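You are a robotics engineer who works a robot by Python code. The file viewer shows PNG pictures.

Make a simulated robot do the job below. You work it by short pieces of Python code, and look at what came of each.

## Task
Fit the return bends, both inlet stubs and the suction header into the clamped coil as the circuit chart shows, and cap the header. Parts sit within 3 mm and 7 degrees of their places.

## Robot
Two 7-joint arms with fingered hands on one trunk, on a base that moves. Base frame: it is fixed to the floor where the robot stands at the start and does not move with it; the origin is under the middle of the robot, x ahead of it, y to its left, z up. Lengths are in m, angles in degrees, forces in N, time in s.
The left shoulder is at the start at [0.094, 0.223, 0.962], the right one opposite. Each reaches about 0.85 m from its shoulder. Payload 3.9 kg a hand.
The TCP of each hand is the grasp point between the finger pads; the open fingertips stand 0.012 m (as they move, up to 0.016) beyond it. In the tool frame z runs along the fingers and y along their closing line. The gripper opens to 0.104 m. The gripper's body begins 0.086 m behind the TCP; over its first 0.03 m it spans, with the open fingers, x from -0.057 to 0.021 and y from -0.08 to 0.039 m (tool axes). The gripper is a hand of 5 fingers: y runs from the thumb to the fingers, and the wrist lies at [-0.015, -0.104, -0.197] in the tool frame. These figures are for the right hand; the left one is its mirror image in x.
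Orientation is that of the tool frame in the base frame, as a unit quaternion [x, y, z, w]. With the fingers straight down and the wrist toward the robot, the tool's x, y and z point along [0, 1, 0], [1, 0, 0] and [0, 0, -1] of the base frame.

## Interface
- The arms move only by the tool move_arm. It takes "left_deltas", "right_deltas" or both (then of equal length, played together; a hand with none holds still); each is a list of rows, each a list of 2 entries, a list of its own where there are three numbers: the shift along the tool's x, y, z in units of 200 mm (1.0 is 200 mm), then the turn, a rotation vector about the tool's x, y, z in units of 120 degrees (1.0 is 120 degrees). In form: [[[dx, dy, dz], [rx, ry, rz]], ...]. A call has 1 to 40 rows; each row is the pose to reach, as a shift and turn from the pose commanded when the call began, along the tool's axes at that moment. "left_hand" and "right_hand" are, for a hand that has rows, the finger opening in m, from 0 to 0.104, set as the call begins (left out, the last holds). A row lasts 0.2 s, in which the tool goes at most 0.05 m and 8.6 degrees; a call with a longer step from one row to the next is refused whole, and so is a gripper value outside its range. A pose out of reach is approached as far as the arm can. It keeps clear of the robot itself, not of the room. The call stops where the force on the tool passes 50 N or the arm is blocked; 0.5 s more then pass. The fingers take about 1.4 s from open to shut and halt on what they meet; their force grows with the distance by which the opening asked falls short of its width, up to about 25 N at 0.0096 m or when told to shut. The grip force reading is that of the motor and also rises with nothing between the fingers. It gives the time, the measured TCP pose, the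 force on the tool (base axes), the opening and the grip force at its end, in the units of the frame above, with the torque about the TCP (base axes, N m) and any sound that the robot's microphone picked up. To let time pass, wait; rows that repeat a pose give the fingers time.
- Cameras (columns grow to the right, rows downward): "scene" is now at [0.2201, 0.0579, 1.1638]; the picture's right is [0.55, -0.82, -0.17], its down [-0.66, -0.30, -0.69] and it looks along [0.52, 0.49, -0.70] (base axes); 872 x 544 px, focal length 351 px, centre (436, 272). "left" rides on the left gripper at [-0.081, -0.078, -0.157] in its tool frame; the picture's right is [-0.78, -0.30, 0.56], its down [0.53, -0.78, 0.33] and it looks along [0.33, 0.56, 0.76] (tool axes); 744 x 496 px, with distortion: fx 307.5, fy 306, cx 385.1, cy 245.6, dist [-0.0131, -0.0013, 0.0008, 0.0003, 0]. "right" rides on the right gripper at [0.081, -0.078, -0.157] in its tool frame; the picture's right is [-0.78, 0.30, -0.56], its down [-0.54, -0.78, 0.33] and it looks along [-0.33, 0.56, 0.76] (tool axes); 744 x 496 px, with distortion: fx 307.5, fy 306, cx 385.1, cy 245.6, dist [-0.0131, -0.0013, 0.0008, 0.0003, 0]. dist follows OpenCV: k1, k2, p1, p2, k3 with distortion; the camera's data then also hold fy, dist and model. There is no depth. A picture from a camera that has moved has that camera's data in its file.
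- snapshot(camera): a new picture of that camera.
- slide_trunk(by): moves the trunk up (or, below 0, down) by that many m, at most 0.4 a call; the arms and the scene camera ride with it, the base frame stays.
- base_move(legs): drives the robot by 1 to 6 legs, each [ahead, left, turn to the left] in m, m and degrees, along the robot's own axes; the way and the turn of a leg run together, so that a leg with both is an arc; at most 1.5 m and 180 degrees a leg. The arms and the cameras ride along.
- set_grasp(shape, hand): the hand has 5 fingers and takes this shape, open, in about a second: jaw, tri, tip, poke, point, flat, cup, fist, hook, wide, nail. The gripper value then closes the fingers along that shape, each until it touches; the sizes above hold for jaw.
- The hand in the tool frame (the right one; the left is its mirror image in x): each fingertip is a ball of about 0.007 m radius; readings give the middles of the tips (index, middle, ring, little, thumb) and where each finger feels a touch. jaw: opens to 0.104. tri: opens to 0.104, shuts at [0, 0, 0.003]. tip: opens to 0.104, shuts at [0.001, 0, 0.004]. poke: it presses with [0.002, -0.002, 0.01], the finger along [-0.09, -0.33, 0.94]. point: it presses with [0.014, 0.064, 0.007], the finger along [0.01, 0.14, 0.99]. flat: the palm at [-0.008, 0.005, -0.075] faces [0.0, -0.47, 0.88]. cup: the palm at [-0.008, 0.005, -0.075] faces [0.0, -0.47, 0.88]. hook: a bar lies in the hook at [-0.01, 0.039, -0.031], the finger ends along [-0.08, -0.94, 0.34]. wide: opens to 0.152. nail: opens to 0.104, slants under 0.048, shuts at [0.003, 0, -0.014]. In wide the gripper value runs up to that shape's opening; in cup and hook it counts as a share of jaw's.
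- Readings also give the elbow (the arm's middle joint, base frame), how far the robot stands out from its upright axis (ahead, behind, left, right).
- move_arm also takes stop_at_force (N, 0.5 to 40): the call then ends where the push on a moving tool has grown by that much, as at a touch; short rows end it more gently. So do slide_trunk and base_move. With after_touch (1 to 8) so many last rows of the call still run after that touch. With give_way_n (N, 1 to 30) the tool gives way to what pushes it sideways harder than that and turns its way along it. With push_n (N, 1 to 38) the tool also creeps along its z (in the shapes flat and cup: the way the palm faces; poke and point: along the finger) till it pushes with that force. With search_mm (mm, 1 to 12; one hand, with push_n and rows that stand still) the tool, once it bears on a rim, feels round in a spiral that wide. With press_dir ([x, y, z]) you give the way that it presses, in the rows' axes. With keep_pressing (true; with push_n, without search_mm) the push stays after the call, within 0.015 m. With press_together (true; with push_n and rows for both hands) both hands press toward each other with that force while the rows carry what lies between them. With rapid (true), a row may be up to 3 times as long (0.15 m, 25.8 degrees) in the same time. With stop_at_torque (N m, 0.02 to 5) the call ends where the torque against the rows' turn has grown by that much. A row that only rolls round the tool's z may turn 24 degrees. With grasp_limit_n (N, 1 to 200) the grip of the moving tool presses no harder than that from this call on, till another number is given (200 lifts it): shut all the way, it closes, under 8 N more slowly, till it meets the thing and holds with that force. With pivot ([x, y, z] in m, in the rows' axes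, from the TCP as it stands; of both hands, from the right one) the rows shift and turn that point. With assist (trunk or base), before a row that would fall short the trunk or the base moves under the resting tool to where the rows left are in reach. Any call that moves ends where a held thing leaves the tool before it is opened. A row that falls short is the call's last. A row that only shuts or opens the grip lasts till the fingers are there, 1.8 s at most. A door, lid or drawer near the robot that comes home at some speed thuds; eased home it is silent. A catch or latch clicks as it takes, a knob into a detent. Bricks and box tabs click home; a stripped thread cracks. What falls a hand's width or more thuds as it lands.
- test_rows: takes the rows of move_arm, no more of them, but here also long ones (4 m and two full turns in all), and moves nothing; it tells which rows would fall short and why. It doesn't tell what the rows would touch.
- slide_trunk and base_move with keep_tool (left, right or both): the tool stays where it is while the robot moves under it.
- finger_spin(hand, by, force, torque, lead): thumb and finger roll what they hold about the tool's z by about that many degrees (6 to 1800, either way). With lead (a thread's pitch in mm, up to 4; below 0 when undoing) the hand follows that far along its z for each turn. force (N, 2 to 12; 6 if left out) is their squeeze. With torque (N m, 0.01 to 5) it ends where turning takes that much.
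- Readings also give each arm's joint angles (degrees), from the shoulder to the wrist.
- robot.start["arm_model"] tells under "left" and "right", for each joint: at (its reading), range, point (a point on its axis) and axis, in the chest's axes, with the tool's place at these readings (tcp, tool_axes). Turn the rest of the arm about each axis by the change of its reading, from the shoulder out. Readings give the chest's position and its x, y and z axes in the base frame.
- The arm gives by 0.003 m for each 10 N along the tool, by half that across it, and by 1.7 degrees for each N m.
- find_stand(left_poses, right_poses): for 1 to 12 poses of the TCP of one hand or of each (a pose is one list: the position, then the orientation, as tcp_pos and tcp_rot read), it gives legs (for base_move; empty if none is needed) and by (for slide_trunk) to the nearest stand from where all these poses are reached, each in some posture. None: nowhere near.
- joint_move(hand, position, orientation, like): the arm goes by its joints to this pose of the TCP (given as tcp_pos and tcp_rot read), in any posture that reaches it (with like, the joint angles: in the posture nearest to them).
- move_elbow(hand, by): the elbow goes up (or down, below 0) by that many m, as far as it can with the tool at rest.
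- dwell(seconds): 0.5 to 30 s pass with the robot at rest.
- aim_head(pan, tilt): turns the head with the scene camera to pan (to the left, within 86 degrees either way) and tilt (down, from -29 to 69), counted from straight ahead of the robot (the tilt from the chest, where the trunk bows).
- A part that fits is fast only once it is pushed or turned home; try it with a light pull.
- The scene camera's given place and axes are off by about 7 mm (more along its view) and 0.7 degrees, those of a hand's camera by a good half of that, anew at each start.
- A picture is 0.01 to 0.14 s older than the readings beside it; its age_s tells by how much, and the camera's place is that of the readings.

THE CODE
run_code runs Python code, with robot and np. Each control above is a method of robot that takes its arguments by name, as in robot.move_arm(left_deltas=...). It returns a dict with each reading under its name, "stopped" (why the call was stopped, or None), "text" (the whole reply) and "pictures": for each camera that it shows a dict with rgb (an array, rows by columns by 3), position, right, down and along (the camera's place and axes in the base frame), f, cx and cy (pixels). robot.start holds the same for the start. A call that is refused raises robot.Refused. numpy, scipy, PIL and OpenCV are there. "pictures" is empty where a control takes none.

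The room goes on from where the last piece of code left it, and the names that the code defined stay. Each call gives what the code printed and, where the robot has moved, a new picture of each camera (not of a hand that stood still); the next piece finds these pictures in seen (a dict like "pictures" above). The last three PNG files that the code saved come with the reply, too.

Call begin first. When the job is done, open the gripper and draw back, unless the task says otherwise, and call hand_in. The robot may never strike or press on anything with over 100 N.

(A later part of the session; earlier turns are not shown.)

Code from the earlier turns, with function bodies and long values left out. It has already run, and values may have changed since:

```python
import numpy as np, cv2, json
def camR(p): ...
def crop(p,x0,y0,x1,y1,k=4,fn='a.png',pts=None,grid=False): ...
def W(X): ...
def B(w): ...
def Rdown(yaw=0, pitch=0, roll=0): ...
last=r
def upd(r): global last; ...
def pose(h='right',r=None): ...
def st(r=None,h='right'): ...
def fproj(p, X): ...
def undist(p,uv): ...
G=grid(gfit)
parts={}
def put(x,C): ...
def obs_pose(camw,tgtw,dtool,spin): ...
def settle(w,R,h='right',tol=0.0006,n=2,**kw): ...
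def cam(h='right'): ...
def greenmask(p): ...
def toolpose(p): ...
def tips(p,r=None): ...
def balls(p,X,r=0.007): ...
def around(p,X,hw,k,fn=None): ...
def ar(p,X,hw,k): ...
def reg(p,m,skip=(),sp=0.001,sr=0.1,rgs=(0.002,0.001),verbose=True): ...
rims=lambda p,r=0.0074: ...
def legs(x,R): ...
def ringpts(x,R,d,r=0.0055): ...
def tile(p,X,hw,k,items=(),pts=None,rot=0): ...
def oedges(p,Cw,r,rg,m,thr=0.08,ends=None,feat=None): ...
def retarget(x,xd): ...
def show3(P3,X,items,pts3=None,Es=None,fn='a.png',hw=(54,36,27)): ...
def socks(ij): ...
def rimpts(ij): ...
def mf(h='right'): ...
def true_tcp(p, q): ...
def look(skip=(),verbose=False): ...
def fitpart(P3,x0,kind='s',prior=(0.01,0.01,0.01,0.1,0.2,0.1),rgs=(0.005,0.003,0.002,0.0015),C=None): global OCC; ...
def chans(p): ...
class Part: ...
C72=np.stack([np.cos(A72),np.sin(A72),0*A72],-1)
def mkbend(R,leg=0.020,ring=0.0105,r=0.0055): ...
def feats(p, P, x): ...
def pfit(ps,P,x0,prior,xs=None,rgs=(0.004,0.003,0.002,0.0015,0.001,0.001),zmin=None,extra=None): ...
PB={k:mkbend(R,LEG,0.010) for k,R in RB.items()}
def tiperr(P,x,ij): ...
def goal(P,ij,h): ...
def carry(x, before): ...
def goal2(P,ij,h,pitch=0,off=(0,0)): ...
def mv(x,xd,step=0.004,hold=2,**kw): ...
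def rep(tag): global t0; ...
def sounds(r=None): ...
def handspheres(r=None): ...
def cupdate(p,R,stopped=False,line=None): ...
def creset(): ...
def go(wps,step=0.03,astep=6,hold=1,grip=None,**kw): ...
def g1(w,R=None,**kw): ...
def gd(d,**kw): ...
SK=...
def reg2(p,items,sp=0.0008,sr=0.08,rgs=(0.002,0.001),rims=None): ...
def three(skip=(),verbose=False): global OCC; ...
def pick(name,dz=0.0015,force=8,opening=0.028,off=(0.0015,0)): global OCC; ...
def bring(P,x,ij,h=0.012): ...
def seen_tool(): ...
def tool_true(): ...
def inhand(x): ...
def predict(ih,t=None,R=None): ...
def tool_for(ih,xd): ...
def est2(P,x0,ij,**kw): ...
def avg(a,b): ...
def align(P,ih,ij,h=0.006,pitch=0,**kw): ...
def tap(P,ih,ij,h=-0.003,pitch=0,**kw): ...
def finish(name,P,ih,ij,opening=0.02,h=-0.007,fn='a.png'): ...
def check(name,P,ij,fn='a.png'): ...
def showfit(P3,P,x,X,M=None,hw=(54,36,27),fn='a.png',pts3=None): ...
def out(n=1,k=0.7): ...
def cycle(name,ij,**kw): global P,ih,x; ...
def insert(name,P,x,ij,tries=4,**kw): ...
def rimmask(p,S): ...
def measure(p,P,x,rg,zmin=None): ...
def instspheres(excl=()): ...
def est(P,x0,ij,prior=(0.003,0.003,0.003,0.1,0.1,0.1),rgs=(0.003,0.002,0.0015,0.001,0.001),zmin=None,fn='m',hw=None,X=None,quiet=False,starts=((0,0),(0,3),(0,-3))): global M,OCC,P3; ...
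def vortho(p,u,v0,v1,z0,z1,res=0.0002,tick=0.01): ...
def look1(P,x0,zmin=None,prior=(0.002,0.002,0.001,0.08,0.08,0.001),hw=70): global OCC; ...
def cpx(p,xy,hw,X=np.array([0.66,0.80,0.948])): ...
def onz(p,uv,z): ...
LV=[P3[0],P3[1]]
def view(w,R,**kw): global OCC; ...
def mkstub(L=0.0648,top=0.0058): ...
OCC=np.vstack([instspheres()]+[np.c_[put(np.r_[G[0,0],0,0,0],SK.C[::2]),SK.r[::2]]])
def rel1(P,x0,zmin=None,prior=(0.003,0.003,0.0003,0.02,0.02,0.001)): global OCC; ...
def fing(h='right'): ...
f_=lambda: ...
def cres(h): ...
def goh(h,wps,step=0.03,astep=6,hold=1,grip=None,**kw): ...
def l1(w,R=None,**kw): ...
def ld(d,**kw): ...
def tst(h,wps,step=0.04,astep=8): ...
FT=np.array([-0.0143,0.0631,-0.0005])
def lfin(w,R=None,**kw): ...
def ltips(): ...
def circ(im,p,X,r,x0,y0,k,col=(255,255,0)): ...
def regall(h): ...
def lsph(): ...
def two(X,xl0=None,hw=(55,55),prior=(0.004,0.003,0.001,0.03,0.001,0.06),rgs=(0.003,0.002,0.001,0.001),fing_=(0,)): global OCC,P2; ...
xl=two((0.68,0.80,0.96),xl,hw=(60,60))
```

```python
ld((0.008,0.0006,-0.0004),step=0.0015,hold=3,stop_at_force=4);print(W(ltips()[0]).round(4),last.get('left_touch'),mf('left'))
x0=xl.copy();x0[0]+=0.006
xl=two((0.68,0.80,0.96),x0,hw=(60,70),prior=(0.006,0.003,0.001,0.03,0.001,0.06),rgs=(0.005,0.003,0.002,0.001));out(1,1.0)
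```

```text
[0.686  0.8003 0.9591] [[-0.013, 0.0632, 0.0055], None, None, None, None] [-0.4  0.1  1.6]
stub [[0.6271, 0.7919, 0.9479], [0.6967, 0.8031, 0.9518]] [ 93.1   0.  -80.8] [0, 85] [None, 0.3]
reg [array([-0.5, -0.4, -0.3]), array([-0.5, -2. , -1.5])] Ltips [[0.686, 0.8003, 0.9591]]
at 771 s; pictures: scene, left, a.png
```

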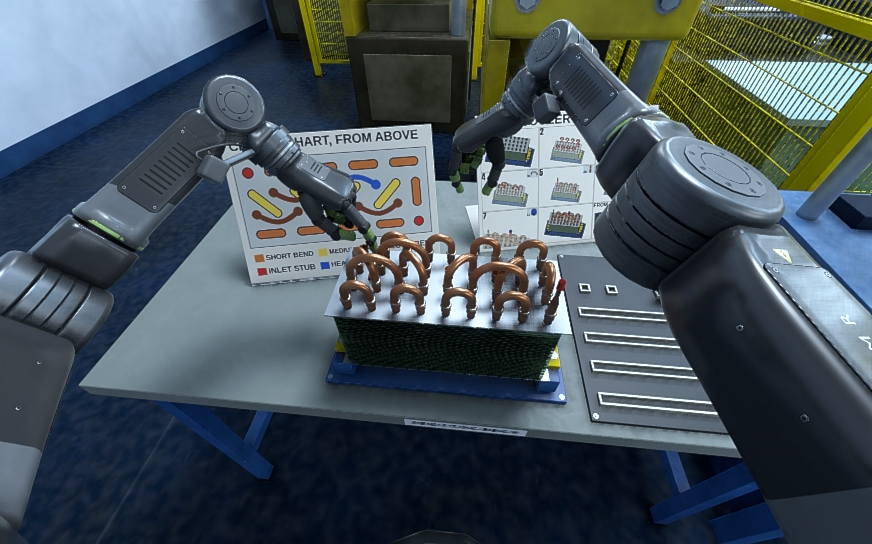

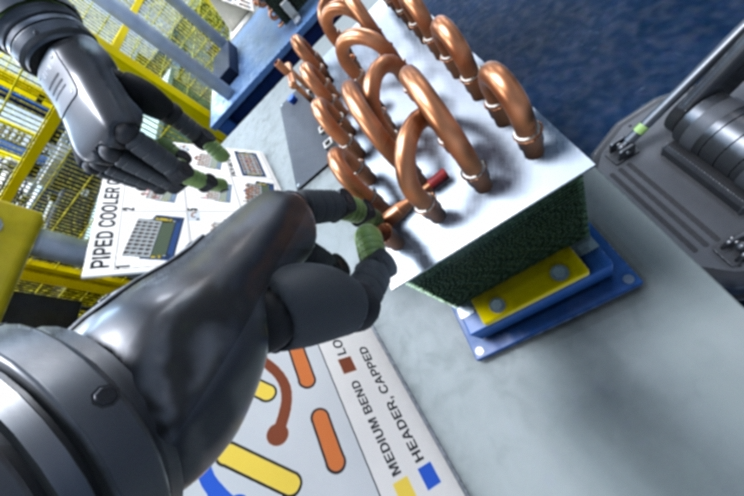

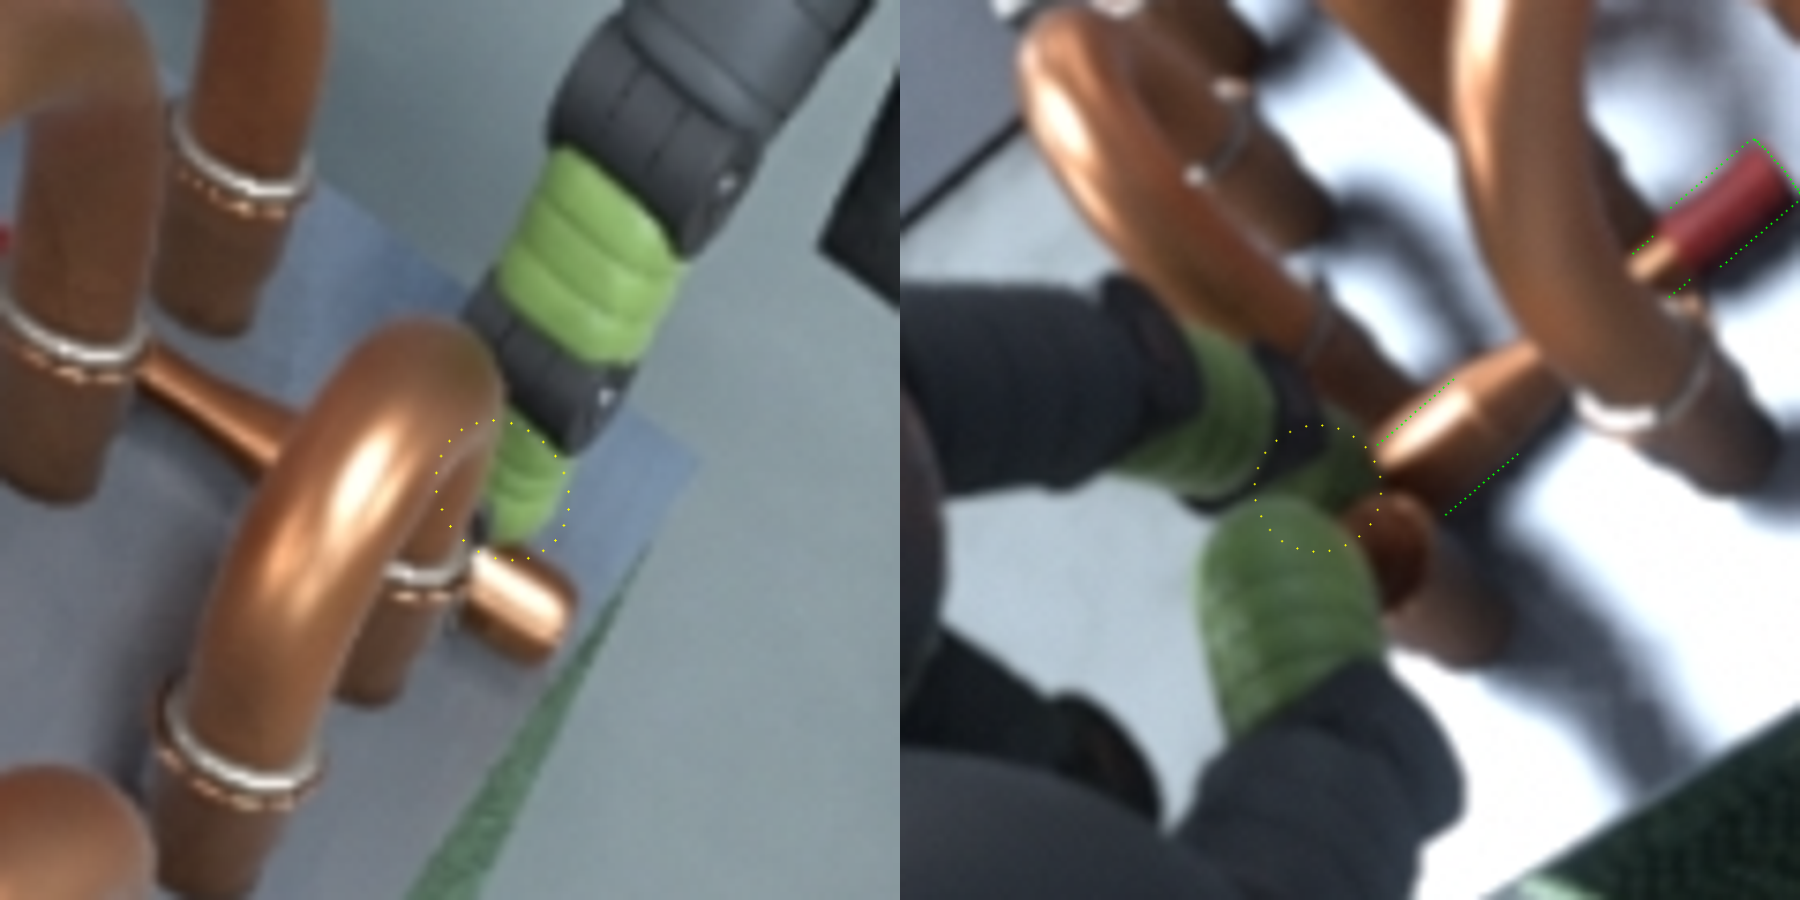

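```python
def tri2(l):
    A=np.zeros((3,3));b_=np.zeros(3)
    for p,uv in l:
        v=(undist(p,np.array([uv],float))@camR(p).T)[0];v/=np.linalg.norm(v);Mx=np.eye(3)-np.outer(v,v);A+=Mx;b_+=Mx@p['position']
    X=np.linalg.solve(A,b_);return W(X),[(fproj(p,X[None])[0]-uv).round(1).tolist() for p,uv in l]
X1=np.array([0.668,0.80,0.948])
print(tri2([(LV[0],cpx(LV[0],(303,119),80)),(LV[1],cpx(LV[1],(1297-960,88),70)),(LV[2],cpx(LV[2],(280,74),80,X1)),(LV[3],cpx(LV[3],(1668-960,131),80,X1))]))
pR=P2[0];c=fproj(pR,B(np.array([0.68,0.80,0.96]))[None])[0];uv=np.array([int(round(c[0]-60))+(702+.5)*120/900-.5,int(round(c[1]-60))+(460+.5)*120/900-.5])
print(tri2([(pR,uv),(LV[0],cpx(LV[0],(303,119),80)),(LV[1],cpx(LV[1],(1297-960,88),70)),(LV[2],cpx(LV[2],(280,74),80,X1)),(LV[3],cpx(LV[3],(1668-960,131),80,X1))]))
c=fproj(pR,B(np.array([0.68,0.80,0.95]))[None])[0];crop(pR,c[0]-50,c[1]-40,c[0]+50,c[1]+40,k=14,fn='a.png')
print(last['text'][:700])
```

```text
(array([0.6995, 0.8461, 0.9425]), [[-0.5, -0.1], [0.1, 0.3], [0.5, -0.1], [0.2, 0.0]])
(array([0.6993, 0.8461, 0.9424]), [[0.7, 0.2], [-0.5, 0.1], [0.1, 0.5], [0.4, 0.1], [-0.0, 0.1]])
time_s: 771.0
left_tcp_pos: [0.5686, 0.9536, 0.9588]
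left_tcp_rot: [0.997, 0.071, -0.001, 0.0]
left_force: [0.2, -0.8, 1.2]
left_mean force: [-0.45, 0.05, 1.55]
left_torque: [-0.07, 0.03, -0.03]
left_gripper_width: 0.096
left_grip_force: 0.0
left_shape: point
left_fingertips: [[-0.0127, 0.0625, -0.0003], [0.0094, -0.0067, -0.0576], [0.0246, -0.0097, -0.0638], [0.0371, -0.0102, -0.0669], [-0.0177, 0.0307, -0.027]]
left_touch: [[-0.013, 0.0632, 0.0055], -, -, -, -]
left_joint angles: [76.8, 40.3, -53.7, 75.3, 102.3, -91.0, -57.3]
left_elbow: [0.2907, 1.1296, 1.0671]
right_tcp_pos: [0.7143, 0.7574, 0.9976]
right_tcp_rot: [-0.034, 0.999, -0.001, -0.002]
right_force: [0.6, -1.0, -0.1]
right_mean
at 771 s; pictures: a.png
```

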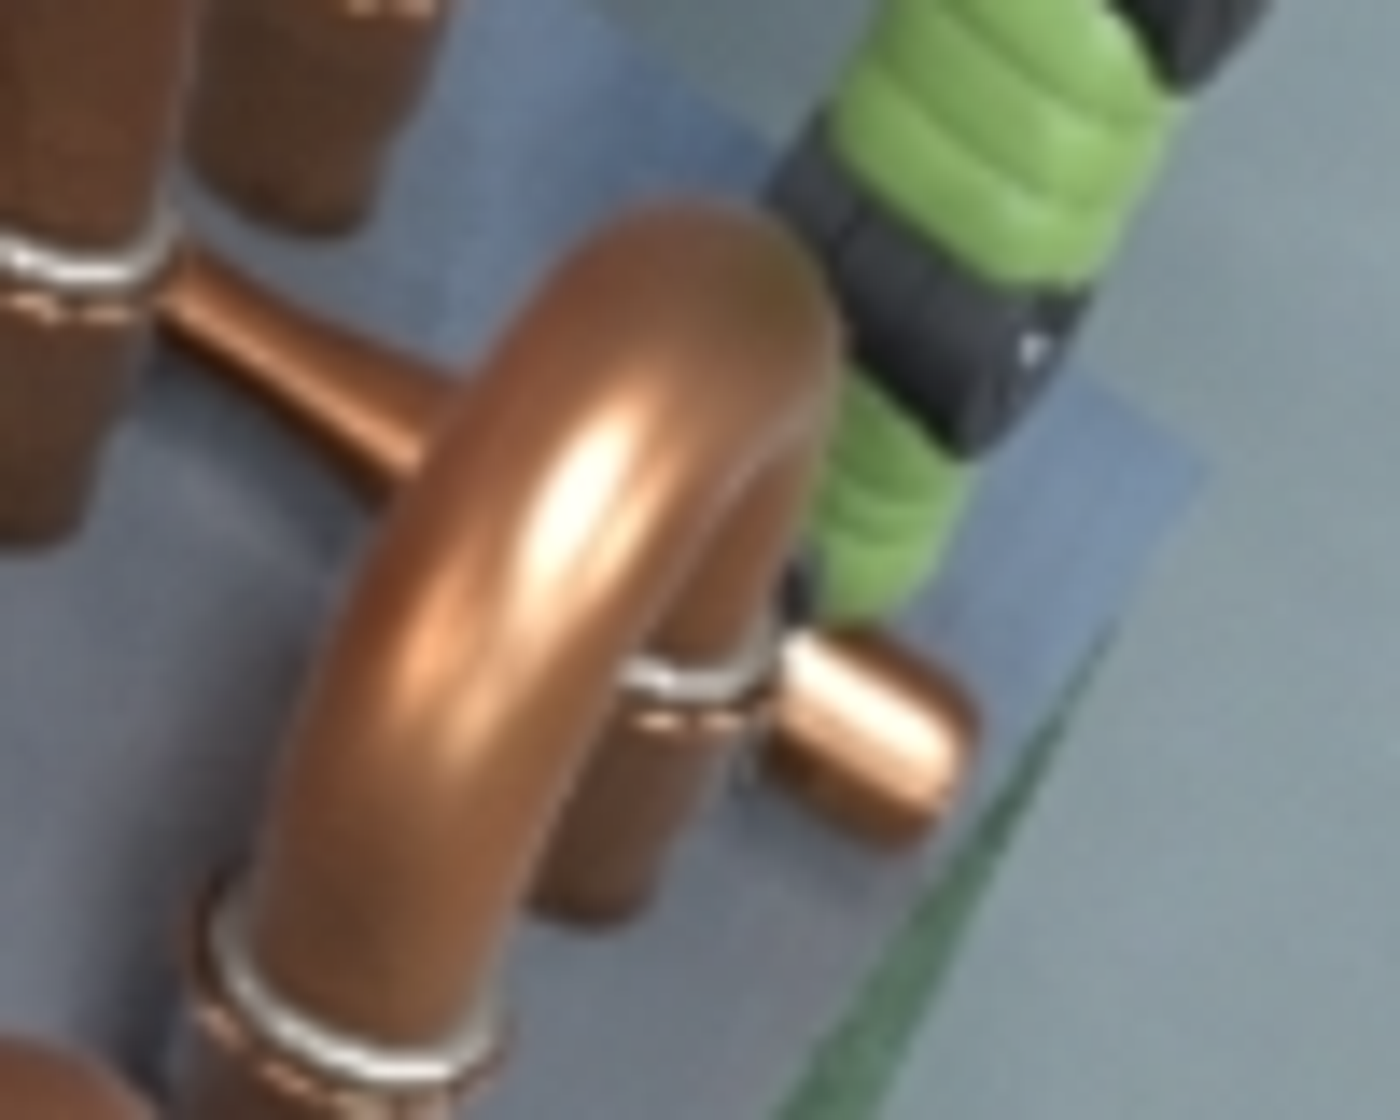

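```python
lfin((0.686,0.7995,0.968),step=0.003,hold=0)
lfin((0.676,0.7985,0.970),Rdown(-90,20),step=0.004,astep=3,hold=2,stop_at_force=3);st(h='left');print(W(ltips()).round(4),last.get('left_touch'))
xl=two((0.68,0.80,0.96),xl,hw=(60,70));out(1,1.0)
```

```text
t 774.5 W [0.6899 0.8577 0.9483] pitch/roll/yaw [ 20.1   0.3 -90. ] F [ 0.6 -0.3 -0.6] T [0.01, 0.04, -0.01] w 0.096 gf 0.1 q [ 65  43 -44  74 115 -85 -67]
[[0.6757 0.7997 0.9697]
 [0.699  0.8838 1.0001]
 [0.7142 0.8887 1.005 ]
 [0.7267 0.8903 1.0078]
 [0.672  0.8381 0.9841]] None
stub [[0.6273, 0.7954, 0.9473], [0.6969, 0.8059, 0.9522]] [ 94.    0.  -81.4] [0, 84] [None, 0.27]
reg [array([-0.5, -0.6, -0.3]), array([-2.2, -1.4, -0.3])] Ltips [[0.6757, 0.7997, 0.9697]]
at 774 s; pictures: scene, left, a.png
```

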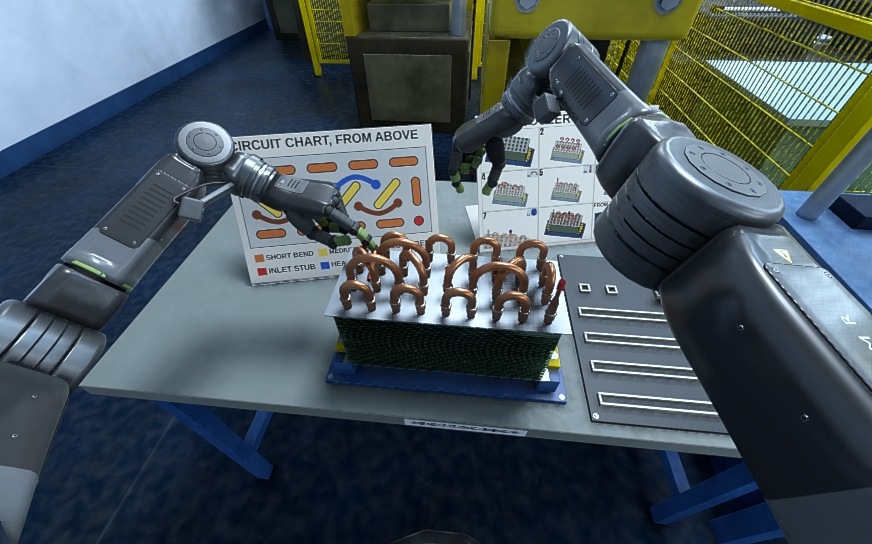

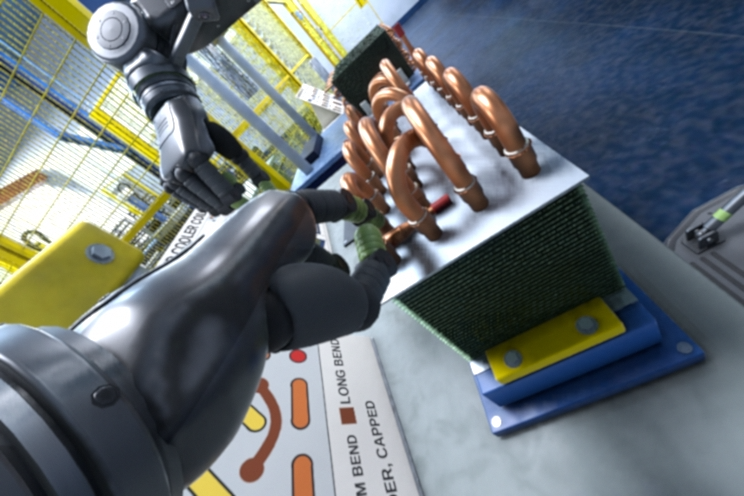

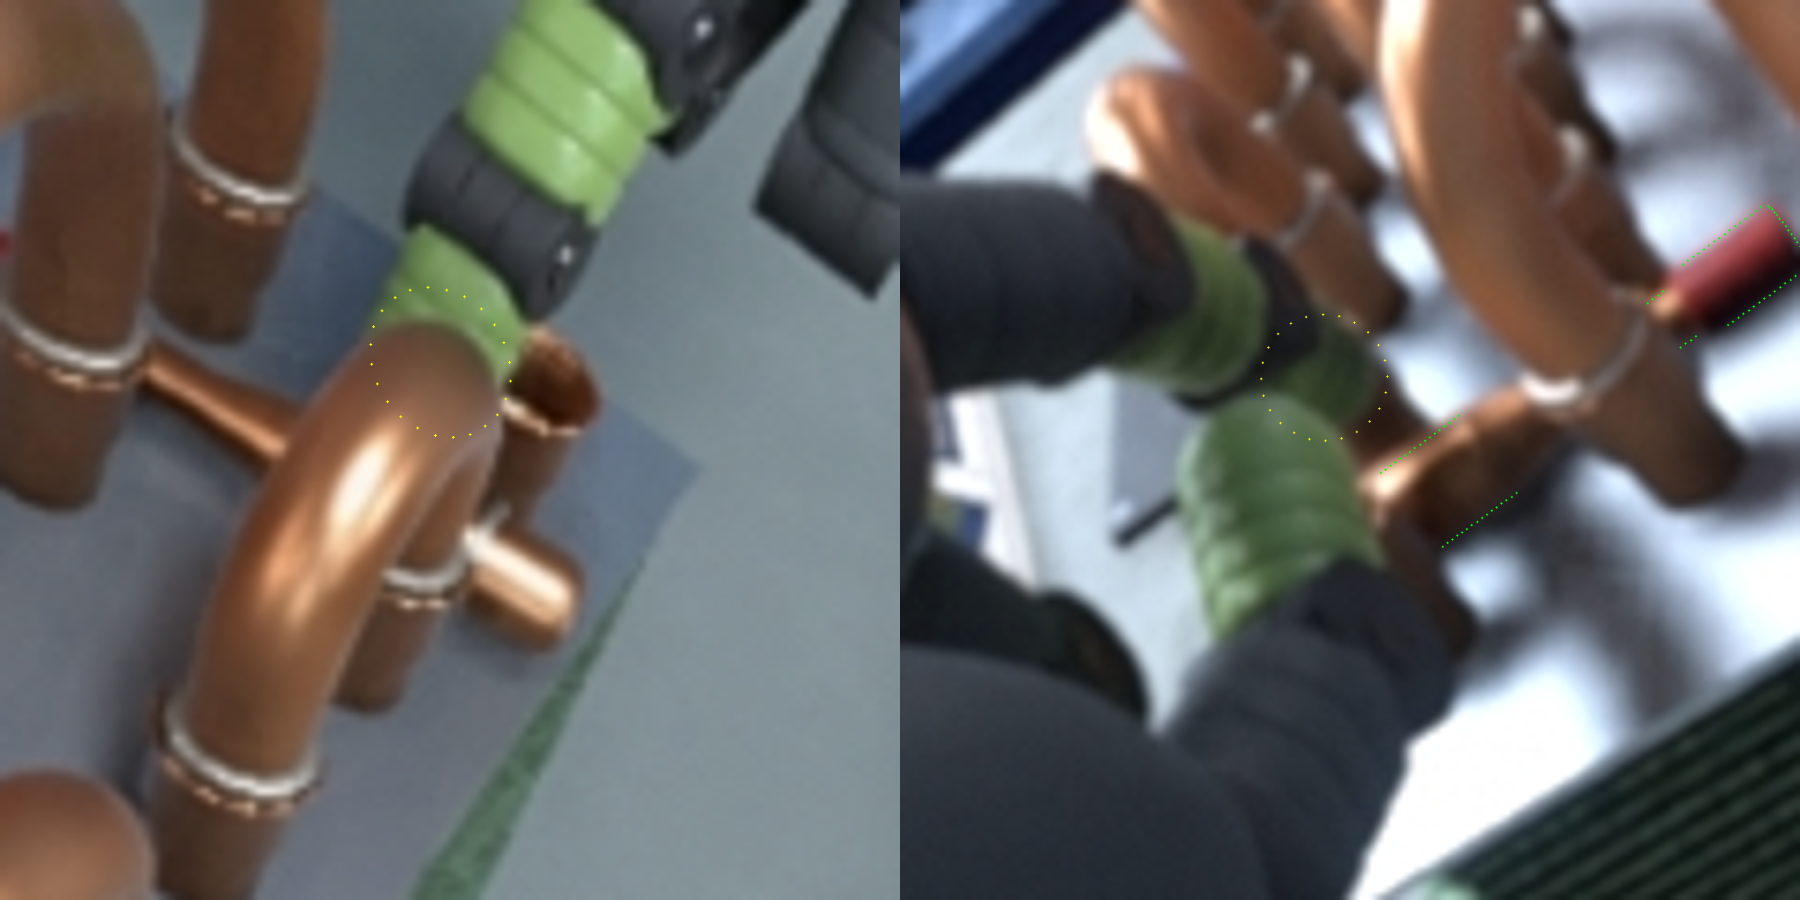

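```python
def ltouch():
    t,R=pose('left');tc=last.get('left_touch')
    o=None if not tc or not tc[0] else (W(R@(np.array(tc[0])-np.array(last['left_fingertips'][0])))*1000).round(1)
    print('finger',W(ltips()[0]).round(4),'touch off',o,'others',[i for i in range(1,5) if tc and tc[i]],'F',mf('left'),'tool',np.array(last['left_fingertips'][0])*1000)
lfin((0.675,0.7990,0.9625),step=0.0015,hold=2,stop_at_force=2);ltouch()
for k in range(5):
    if mf('left')[2]>1.0 or last['stopped']: break
    ld((0,0,-0.0012),step=0.001,hold=3,stop_at_force=2.5);ltouch()
two((0.68,0.80,0.96),None,hw=(60,70))
ld((0.006,0.0004,-0.0003),step=0.0015,hold=3,stop_at_force=4);ltouch()
two((0.68,0.80,0.96),None,hw=(60,70));out(2,1.0)
```

```text
finger [0.6748 0.8009 0.9622] touch off None others [] F [0.3 0.2 0. ] tool [-14.1  61.8  -0.2]
finger [0.6753 0.7998 0.9606] touch off None others [] F [-0.1  0.3  0. ] tool [-14.1  61.8  -0.2]
finger [0.6752 0.8001 0.9596] touch off [-0.2 -0.3 -6.4] others [] F [-0.  -0.3  0. ] tool [-13.9  62.6   0.1]
finger [0.6761 0.7995 0.9584] touch off [ 0.1 -0.8 -5.8] others [] F [0.2 0.2 0.9] tool [-13.9  62.6   0.1]
finger [0.6751 0.8005 0.9609] touch off [ 0.5 -0.5 -5.3] others [] F [0.5 0.  2.5] tool [-14.1  62.2  -1.1]
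reg [array([-0.4, -0.6, -0.3]), array([-0.4, -2. , -0.4])] Ltips [[0.6751, 0.8005, 0.9609]]
finger [0.6802 0.8006 0.9575] touch off [ 0.6  2.3 -2.4] others [] F [-0.6 -0.4  2.4] tool [-13.2  62.6   0.1]
reg [array([-0.4, -0.7, -0.3]), array([-2.2, -1.8,  0.4])] Ltips [[0.6802, 0.8006, 0.9575]]
at 784 s; pictures: scene, left, a.png
```

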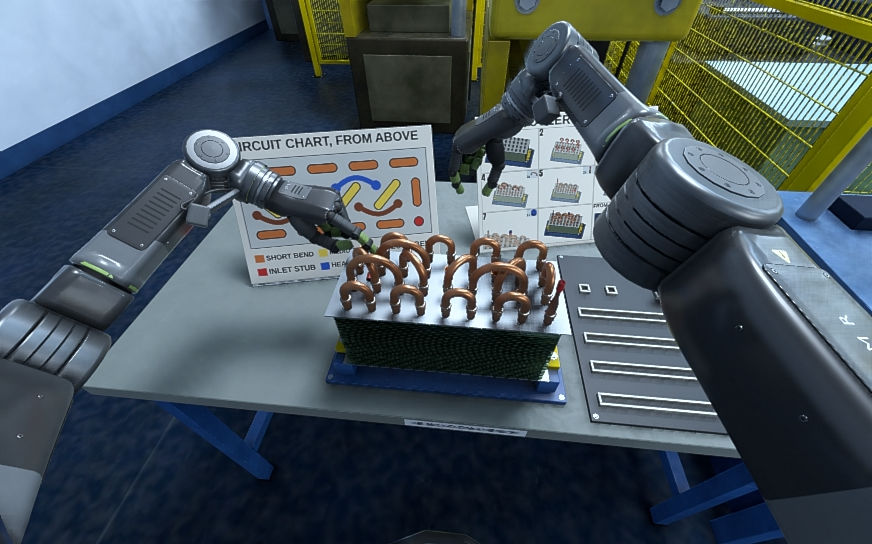

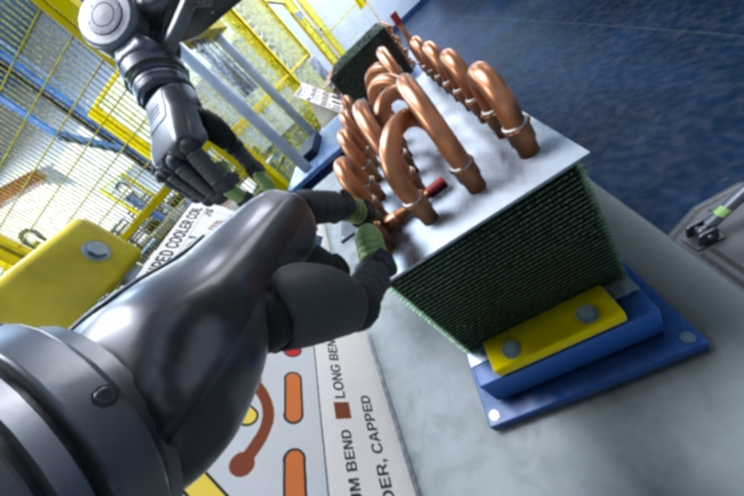

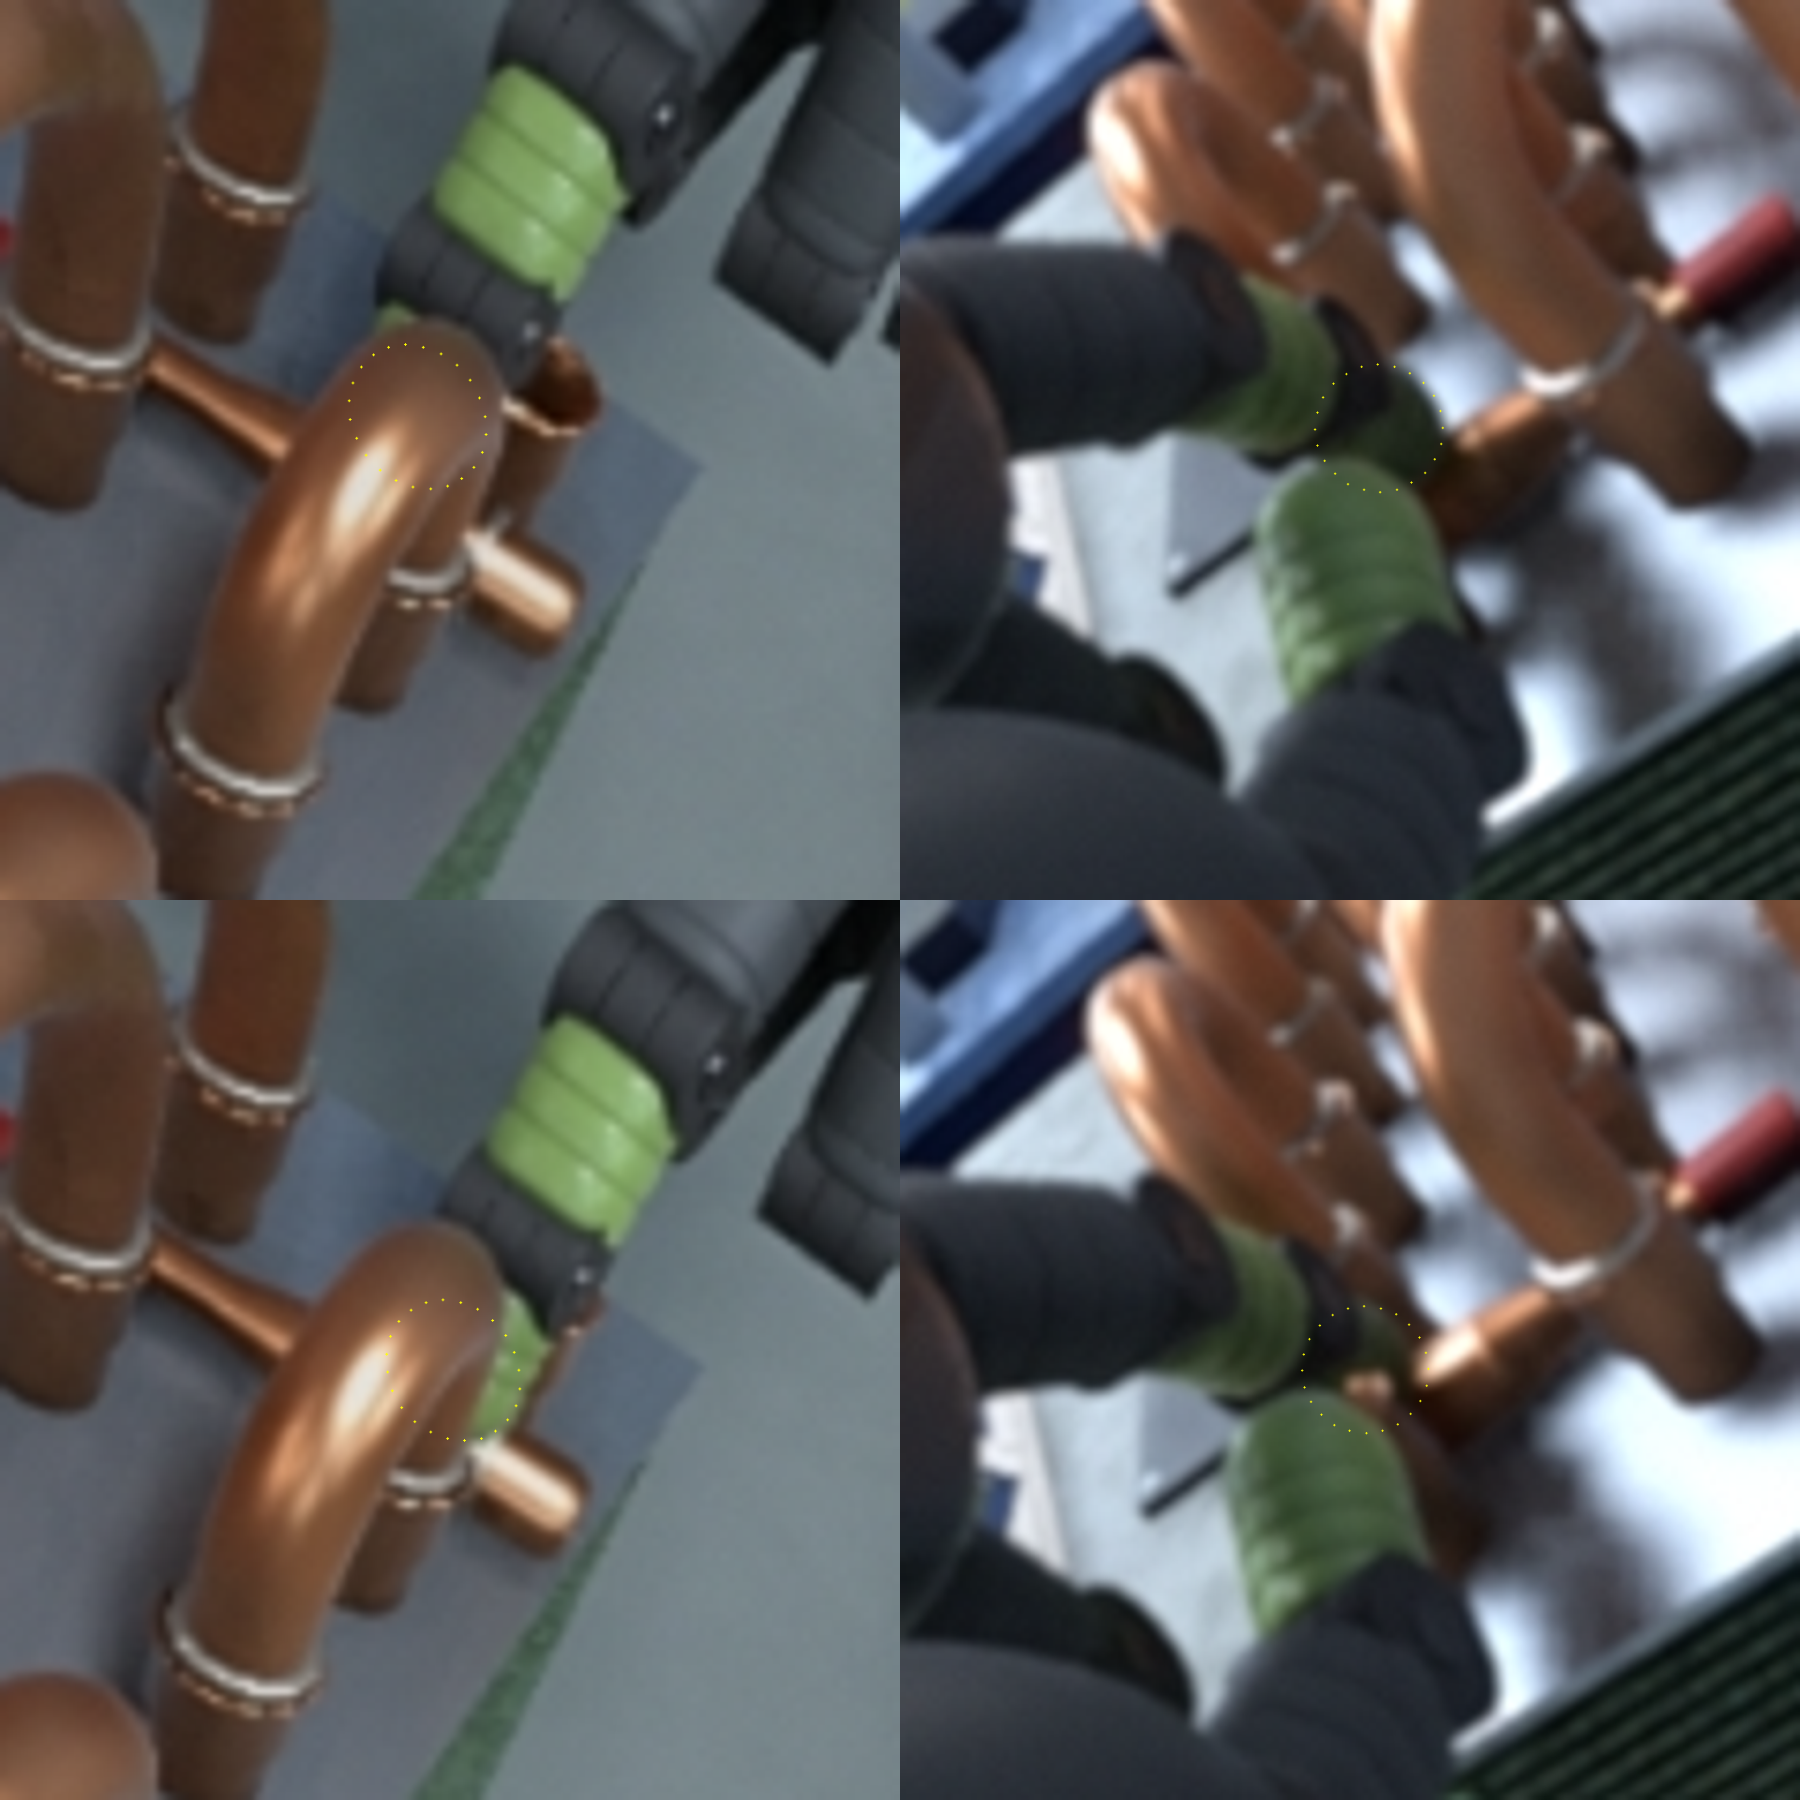

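```python
lfin((0.680,0.7995,0.975),step=0.003,hold=0)
lfin((0.685,0.803,1.05),Rdown(-90),step=0.012,astep=4,hold=0)
l1((0.746,0.765,1.05),Rdown(-90),step=0.02,hold=2);st(h='left')
def lfit(x0,views,prior=(0.004,0.004,0.0005,0.01,0.001,0.1)):
    global OCC
    OCC=np.vstack([lsph(),instspheres(),np.c_[put(np.r_[G[0,0],0,0,0],SK.C[::2]),SK.r[::2]]])
    x,info,M=pfit(views,PB['t'],x0,prior,rgs=(0.003,0.002,0.001,0.001))
    print('stub red/shoulder/end',W(put(x,np.array([[0,0,0.0058],[0,0,-0.0335],[0,0,-0.0648]]))).round(4).tolist(),np.degrees(x[3:]).round(1),info['n'],info['med']);return x
x0=parts['t0'].copy();x0[0]+=0.002;x0[2]=0.9472;x0[3]=np.radians(92.3)
two((0.668,0.80,0.95),None,hw=(60,60));xl=lfit(x0,P2);two((0.668,0.80,0.95),xl,hw=(60,60));out(1,1.0)
```

```text
t 790.3 W [0.7461 0.7652 1.0495] pitch/roll/yaw [ -0.1  -0.2 -89.9] F [-0.2 -0.4 -0.2] T [-0.03, 0.01, 0.01] w 0.0962 gf 0.0 q [ 91  22 -56  56 100 -95 -53]
reg [array([ 0.6, -0.5, -0.5]), array([-0.8, -1.9, -1.2])] Ltips [[0.7329, 0.7026, 1.0493]]
stub red/shoulder/end [[0.6272, 0.7967, 0.9474], [0.6664, 0.7983, 0.9495], [0.6976, 0.7995, 0.9512]] [ 93.1   0.  -87.7] [83, 59] [0.22, 0.46]
stub [[0.6275, 0.798, 0.9474], [0.6978, 0.8033, 0.9516]] [ 93.4  -0.  -85.7] [0, 120] [None, 0.21]
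reg [array([ 0.6, -0.6, -0.5]), array([-0.8, -1.9, -1.2])] Ltips [[0.7329, 0.7026, 1.0493]]
at 790 s; pictures: scene, left, a.png
```

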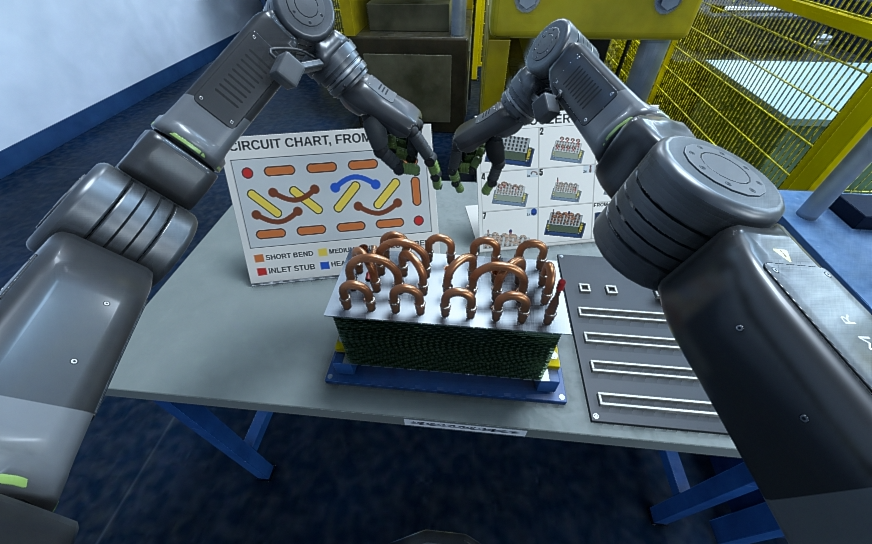

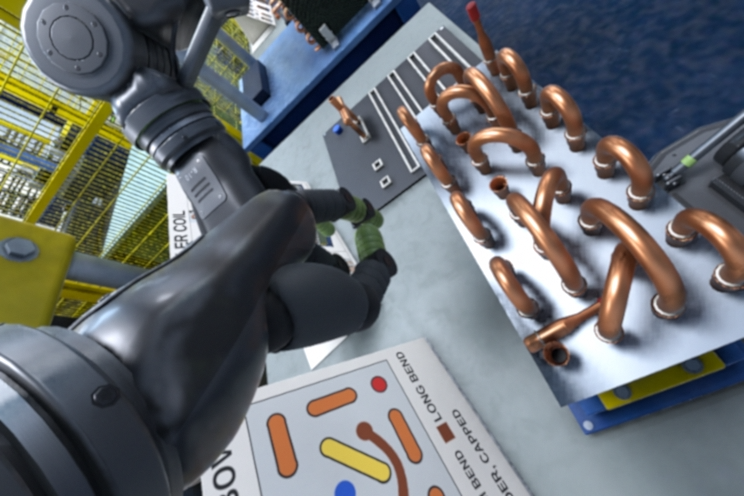

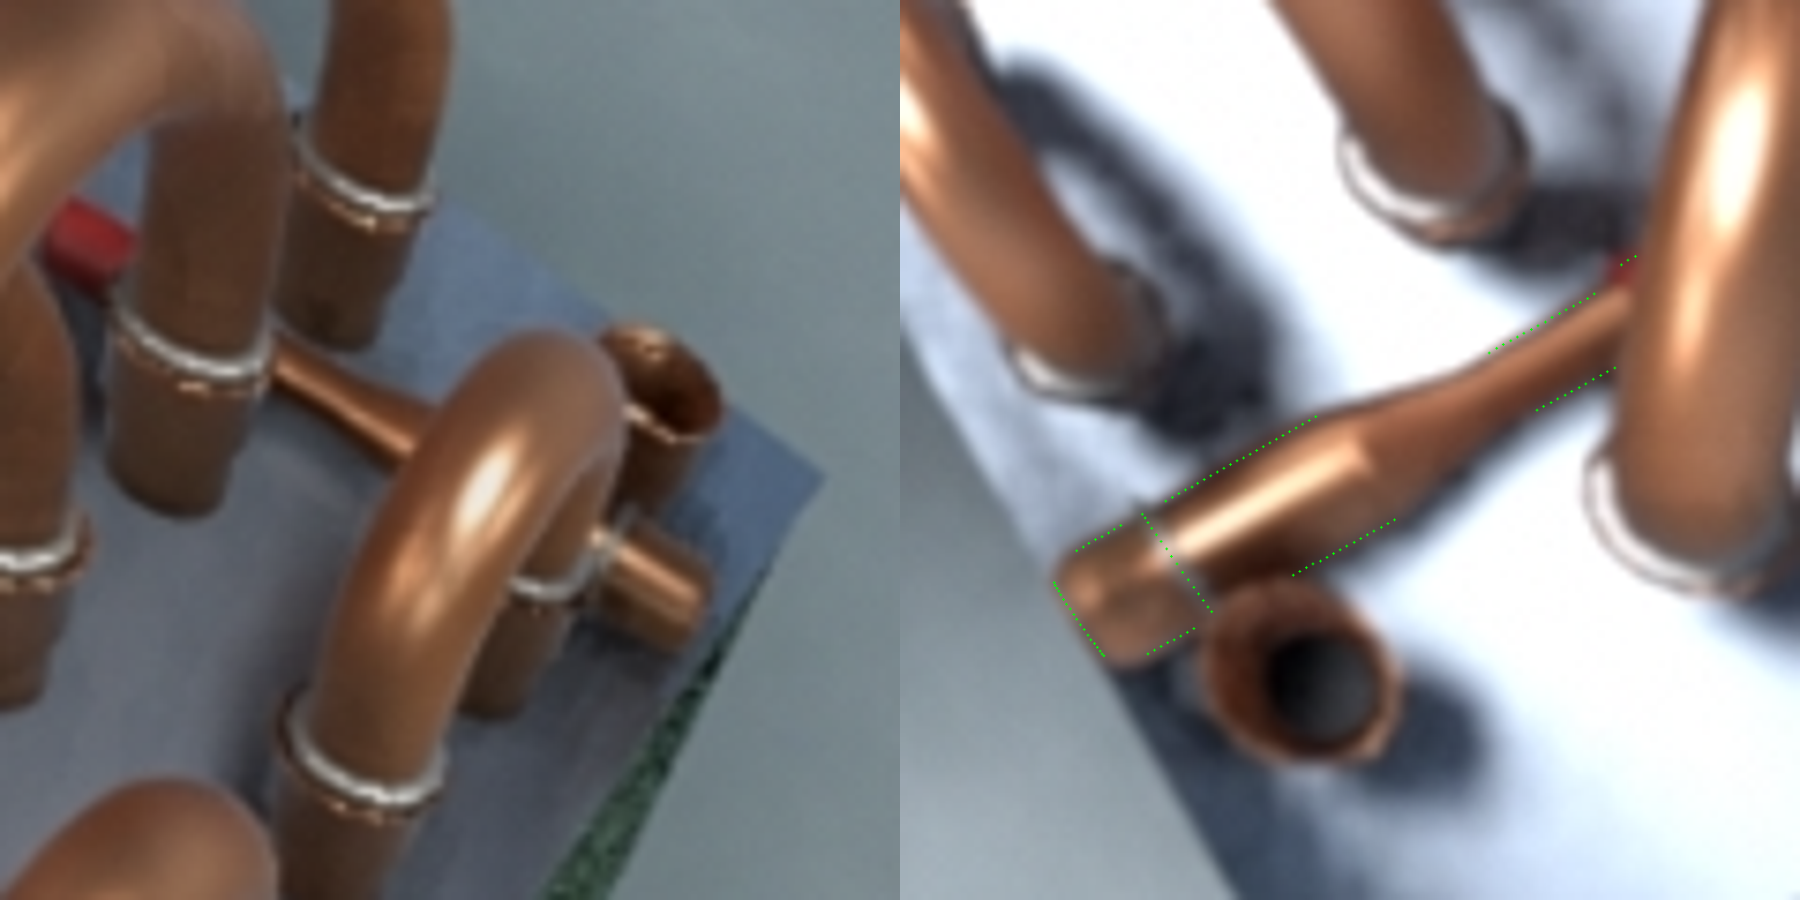

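```python
def lmodel(t,R):
    f=np.array(last['left_fingertips']);S=[];a=FT;dz=-np.array([-0.01,0.14,0.99])
    def cap(a,b,ra,rb):
        for s_ in np.linspace(0,1,10): S.append(np.r_[t+R@(a+(b-a)*s_),ra+(rb-ra)*s_])
    cap(a,a+dz*0.017,0.007,0.0085);cap(a+dz*0.017,a+dz*0.075,0.0085,0.010)
    cap(f[4],f[4]+(0,-0.025,0.003),0.009,0.0115);cap(f[4]+(0,-0.025,0.003),f[4]+(0.005,-0.06,-0.04),0.0115,0.017)
    return np.array(S)
OB=np.vstack([instspheres()]+[np.c_[B(G[i,j])+C72[::3]*0.0073,np.full(24,0.001)] for i,j in[(0,0),(1,0),(0,1),(1,1)]])
def clr(S): return [round(float((np.linalg.norm(s[:,None,:3]-OB[None,:,:3],axis=2)-s[:,None,3]-OB[None,:,3]).min()*1000),1) for s in(S[:20],S[20:])]
for yaw,pt,rl in[(-90,0,0),(-100,0,0),(-100,-4,-8),(-100,0,-10),(-100,0,-15),(-90,0,-15),(-110,0,-10)]:
    R=Rdown(yaw,pt,rl);print(yaw,pt,rl,[clr(lmodel(B(np.array(w_))-R@FT,R)) for w_ in[(0.655,0.800,0.957),(0.658,0.800,0.957),(0.668,0.800,0.957),(0.678,0.7992,0.957),(0.684,0.7992,0.957)]])
```

```text
Traceback (most recent call last):
  File "code123", line 8, in <module>
    OB=np.vstack([instspheres()]+[np.c_[B(G[i,j])+C72[::3]*0.0073,np.full(24,0.001)] for i,j in[(0,0),(1,0),(0,1),(1,1)]])
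                                  ~~~~~^^^^^^^^^^^^^^^^^^^^^^^^^^^^^^^^^^^^^^^^^^^^^
ValueError: all the input array dimensions except for the concatenation axis must match exactly, but along dimension 0, the array at index 0 has size 16 and the array at index 1 has size 24
at 790 s; pictures: none, as the robot has not moved
```

```python
OB=np.vstack([instspheres()]+[np.c_[B(G[i,j])+C72*0.0073,np.full(len(C72),0.001)] for i,j in[(0,0),(1,0),(0,1),(1,1)]])
def clr(S): return [round(float((np.linalg.norm(s[:,None,:3]-OB[None,:,:3],axis=2)-s[:,None,3]-OB[None,:,3]).min()*1000),1) for s in(S[:20],S[20:])]
for yaw,pt,rl in[(-90,0,0),(-100,0,0),(-100,-4,-8),(-100,0,-10),(-100,0,-15),(-90,0,-15),(-110,0,-10)]:
    R=Rdown(yaw,pt,rl);print(yaw,pt,rl,[clr(lmodel(B(np.array(w_))-R@FT,R)) for w_ in[(0.655,0.800,0.957),(0.658,0.800,0.957),(0.668,0.800,0.957),(0.678,0.7992,0.957),(0.684,0.7992,0.957)]])
```

```text
-90 0 0 [[0.2, 3.3], [2.5, 4.4], [4.8, 10.4], [1.0, 13.9], [0.7, 13.4]]
-100 0 0 [[0.9, 5.8], [3.2, 7.6], [4.7, 14.9], [1.0, 13.4], [0.8, 13.6]]
-100 -4 -8 [[2.7, 6.6], [4.3, 8.8], [4.6, 15.7], [1.4, 15.0], [1.5, 15.6]]
-100 0 -10 [[2.5, 8.1], [4.2, 10.2], [4.0, 14.1], [0.9, 13.4], [1.1, 14.3]]
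-100 0 -15 [[2.8, 9.4], [4.5, 11.7], [3.7, 13.5], [0.9, 13.3], [1.3, 14.5]]
-90 0 -15 [[2.5, 6.5], [4.3, 8.3], [3.4, 14.9], [0.6, 13.3], [1.0, 13.7]]
-110 0 -10 [[2.7, 11.1], [4.4, 13.6], [4.2, 13.1], [1.2, 13.6], [1.4, 15.3]]
at 790 s; pictures: none, as the robot has not moved
```

```python
RP=Rdown(-100,-4,-8)
lfin((0.665,0.800,1.045),RP,step=0.02,hold=1)
lfin((0.663,0.800,0.98),step=0.008,hold=1,stop_at_force=2.5)
lfin((0.6575,0.8000,0.963),step=0.003,hold=2,stop_at_force=2);ltouch()
two((0.668,0.80,0.96),None,hw=(60,60))
for k in range(7):
    ld((0,0,-0.0012),step=0.001,hold=3,stop_at_force=2.0);ltouch()
    if last.get('left_touch') or mf('left')[2]>0.6 or last['stopped']: break
two((0.668,0.80,0.96),None,hw=(60,60));out(2,1.0)
```

```text
finger [0.6578 0.799  0.9629] touch off None others [] F [-0.3 -0.3  0. ] tool [-13.2  62.6   0.1]
reg [array([ 0.6, -0.5, -0.5]), array([-1.3, -0.8, -1.5])] Ltips [[0.6578, 0.799, 0.9629]]
finger [0.6588 0.7997 0.961 ] touch off None others [] F [-0.1  0.  -0.1] tool [-13.2  62.6   0.1]
finger [0.6587 0.7989 0.9591] touch off None others [] F [ 0.1 -0.   0.1] tool [-13.2  62.6   0.1]
finger [0.6589 0.7987 0.9579] touch off None others [] F [-0.2  0.2  0. ] tool [-13.2  62.6   0.1]
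finger [0.6574 0.7991 0.9593] touch off [ 0.6  1.6 -6.5] others [] F [0.5 0.  0.7] tool [-14.1  63.2  -0.9]
reg [array([ 0.6, -0.5, -0.6]), array([-2. , -1.1, -1.3])] Ltips [[0.6574, 0.7991, 0.9593]]
at 802 s; pictures: scene, left, a.png
```

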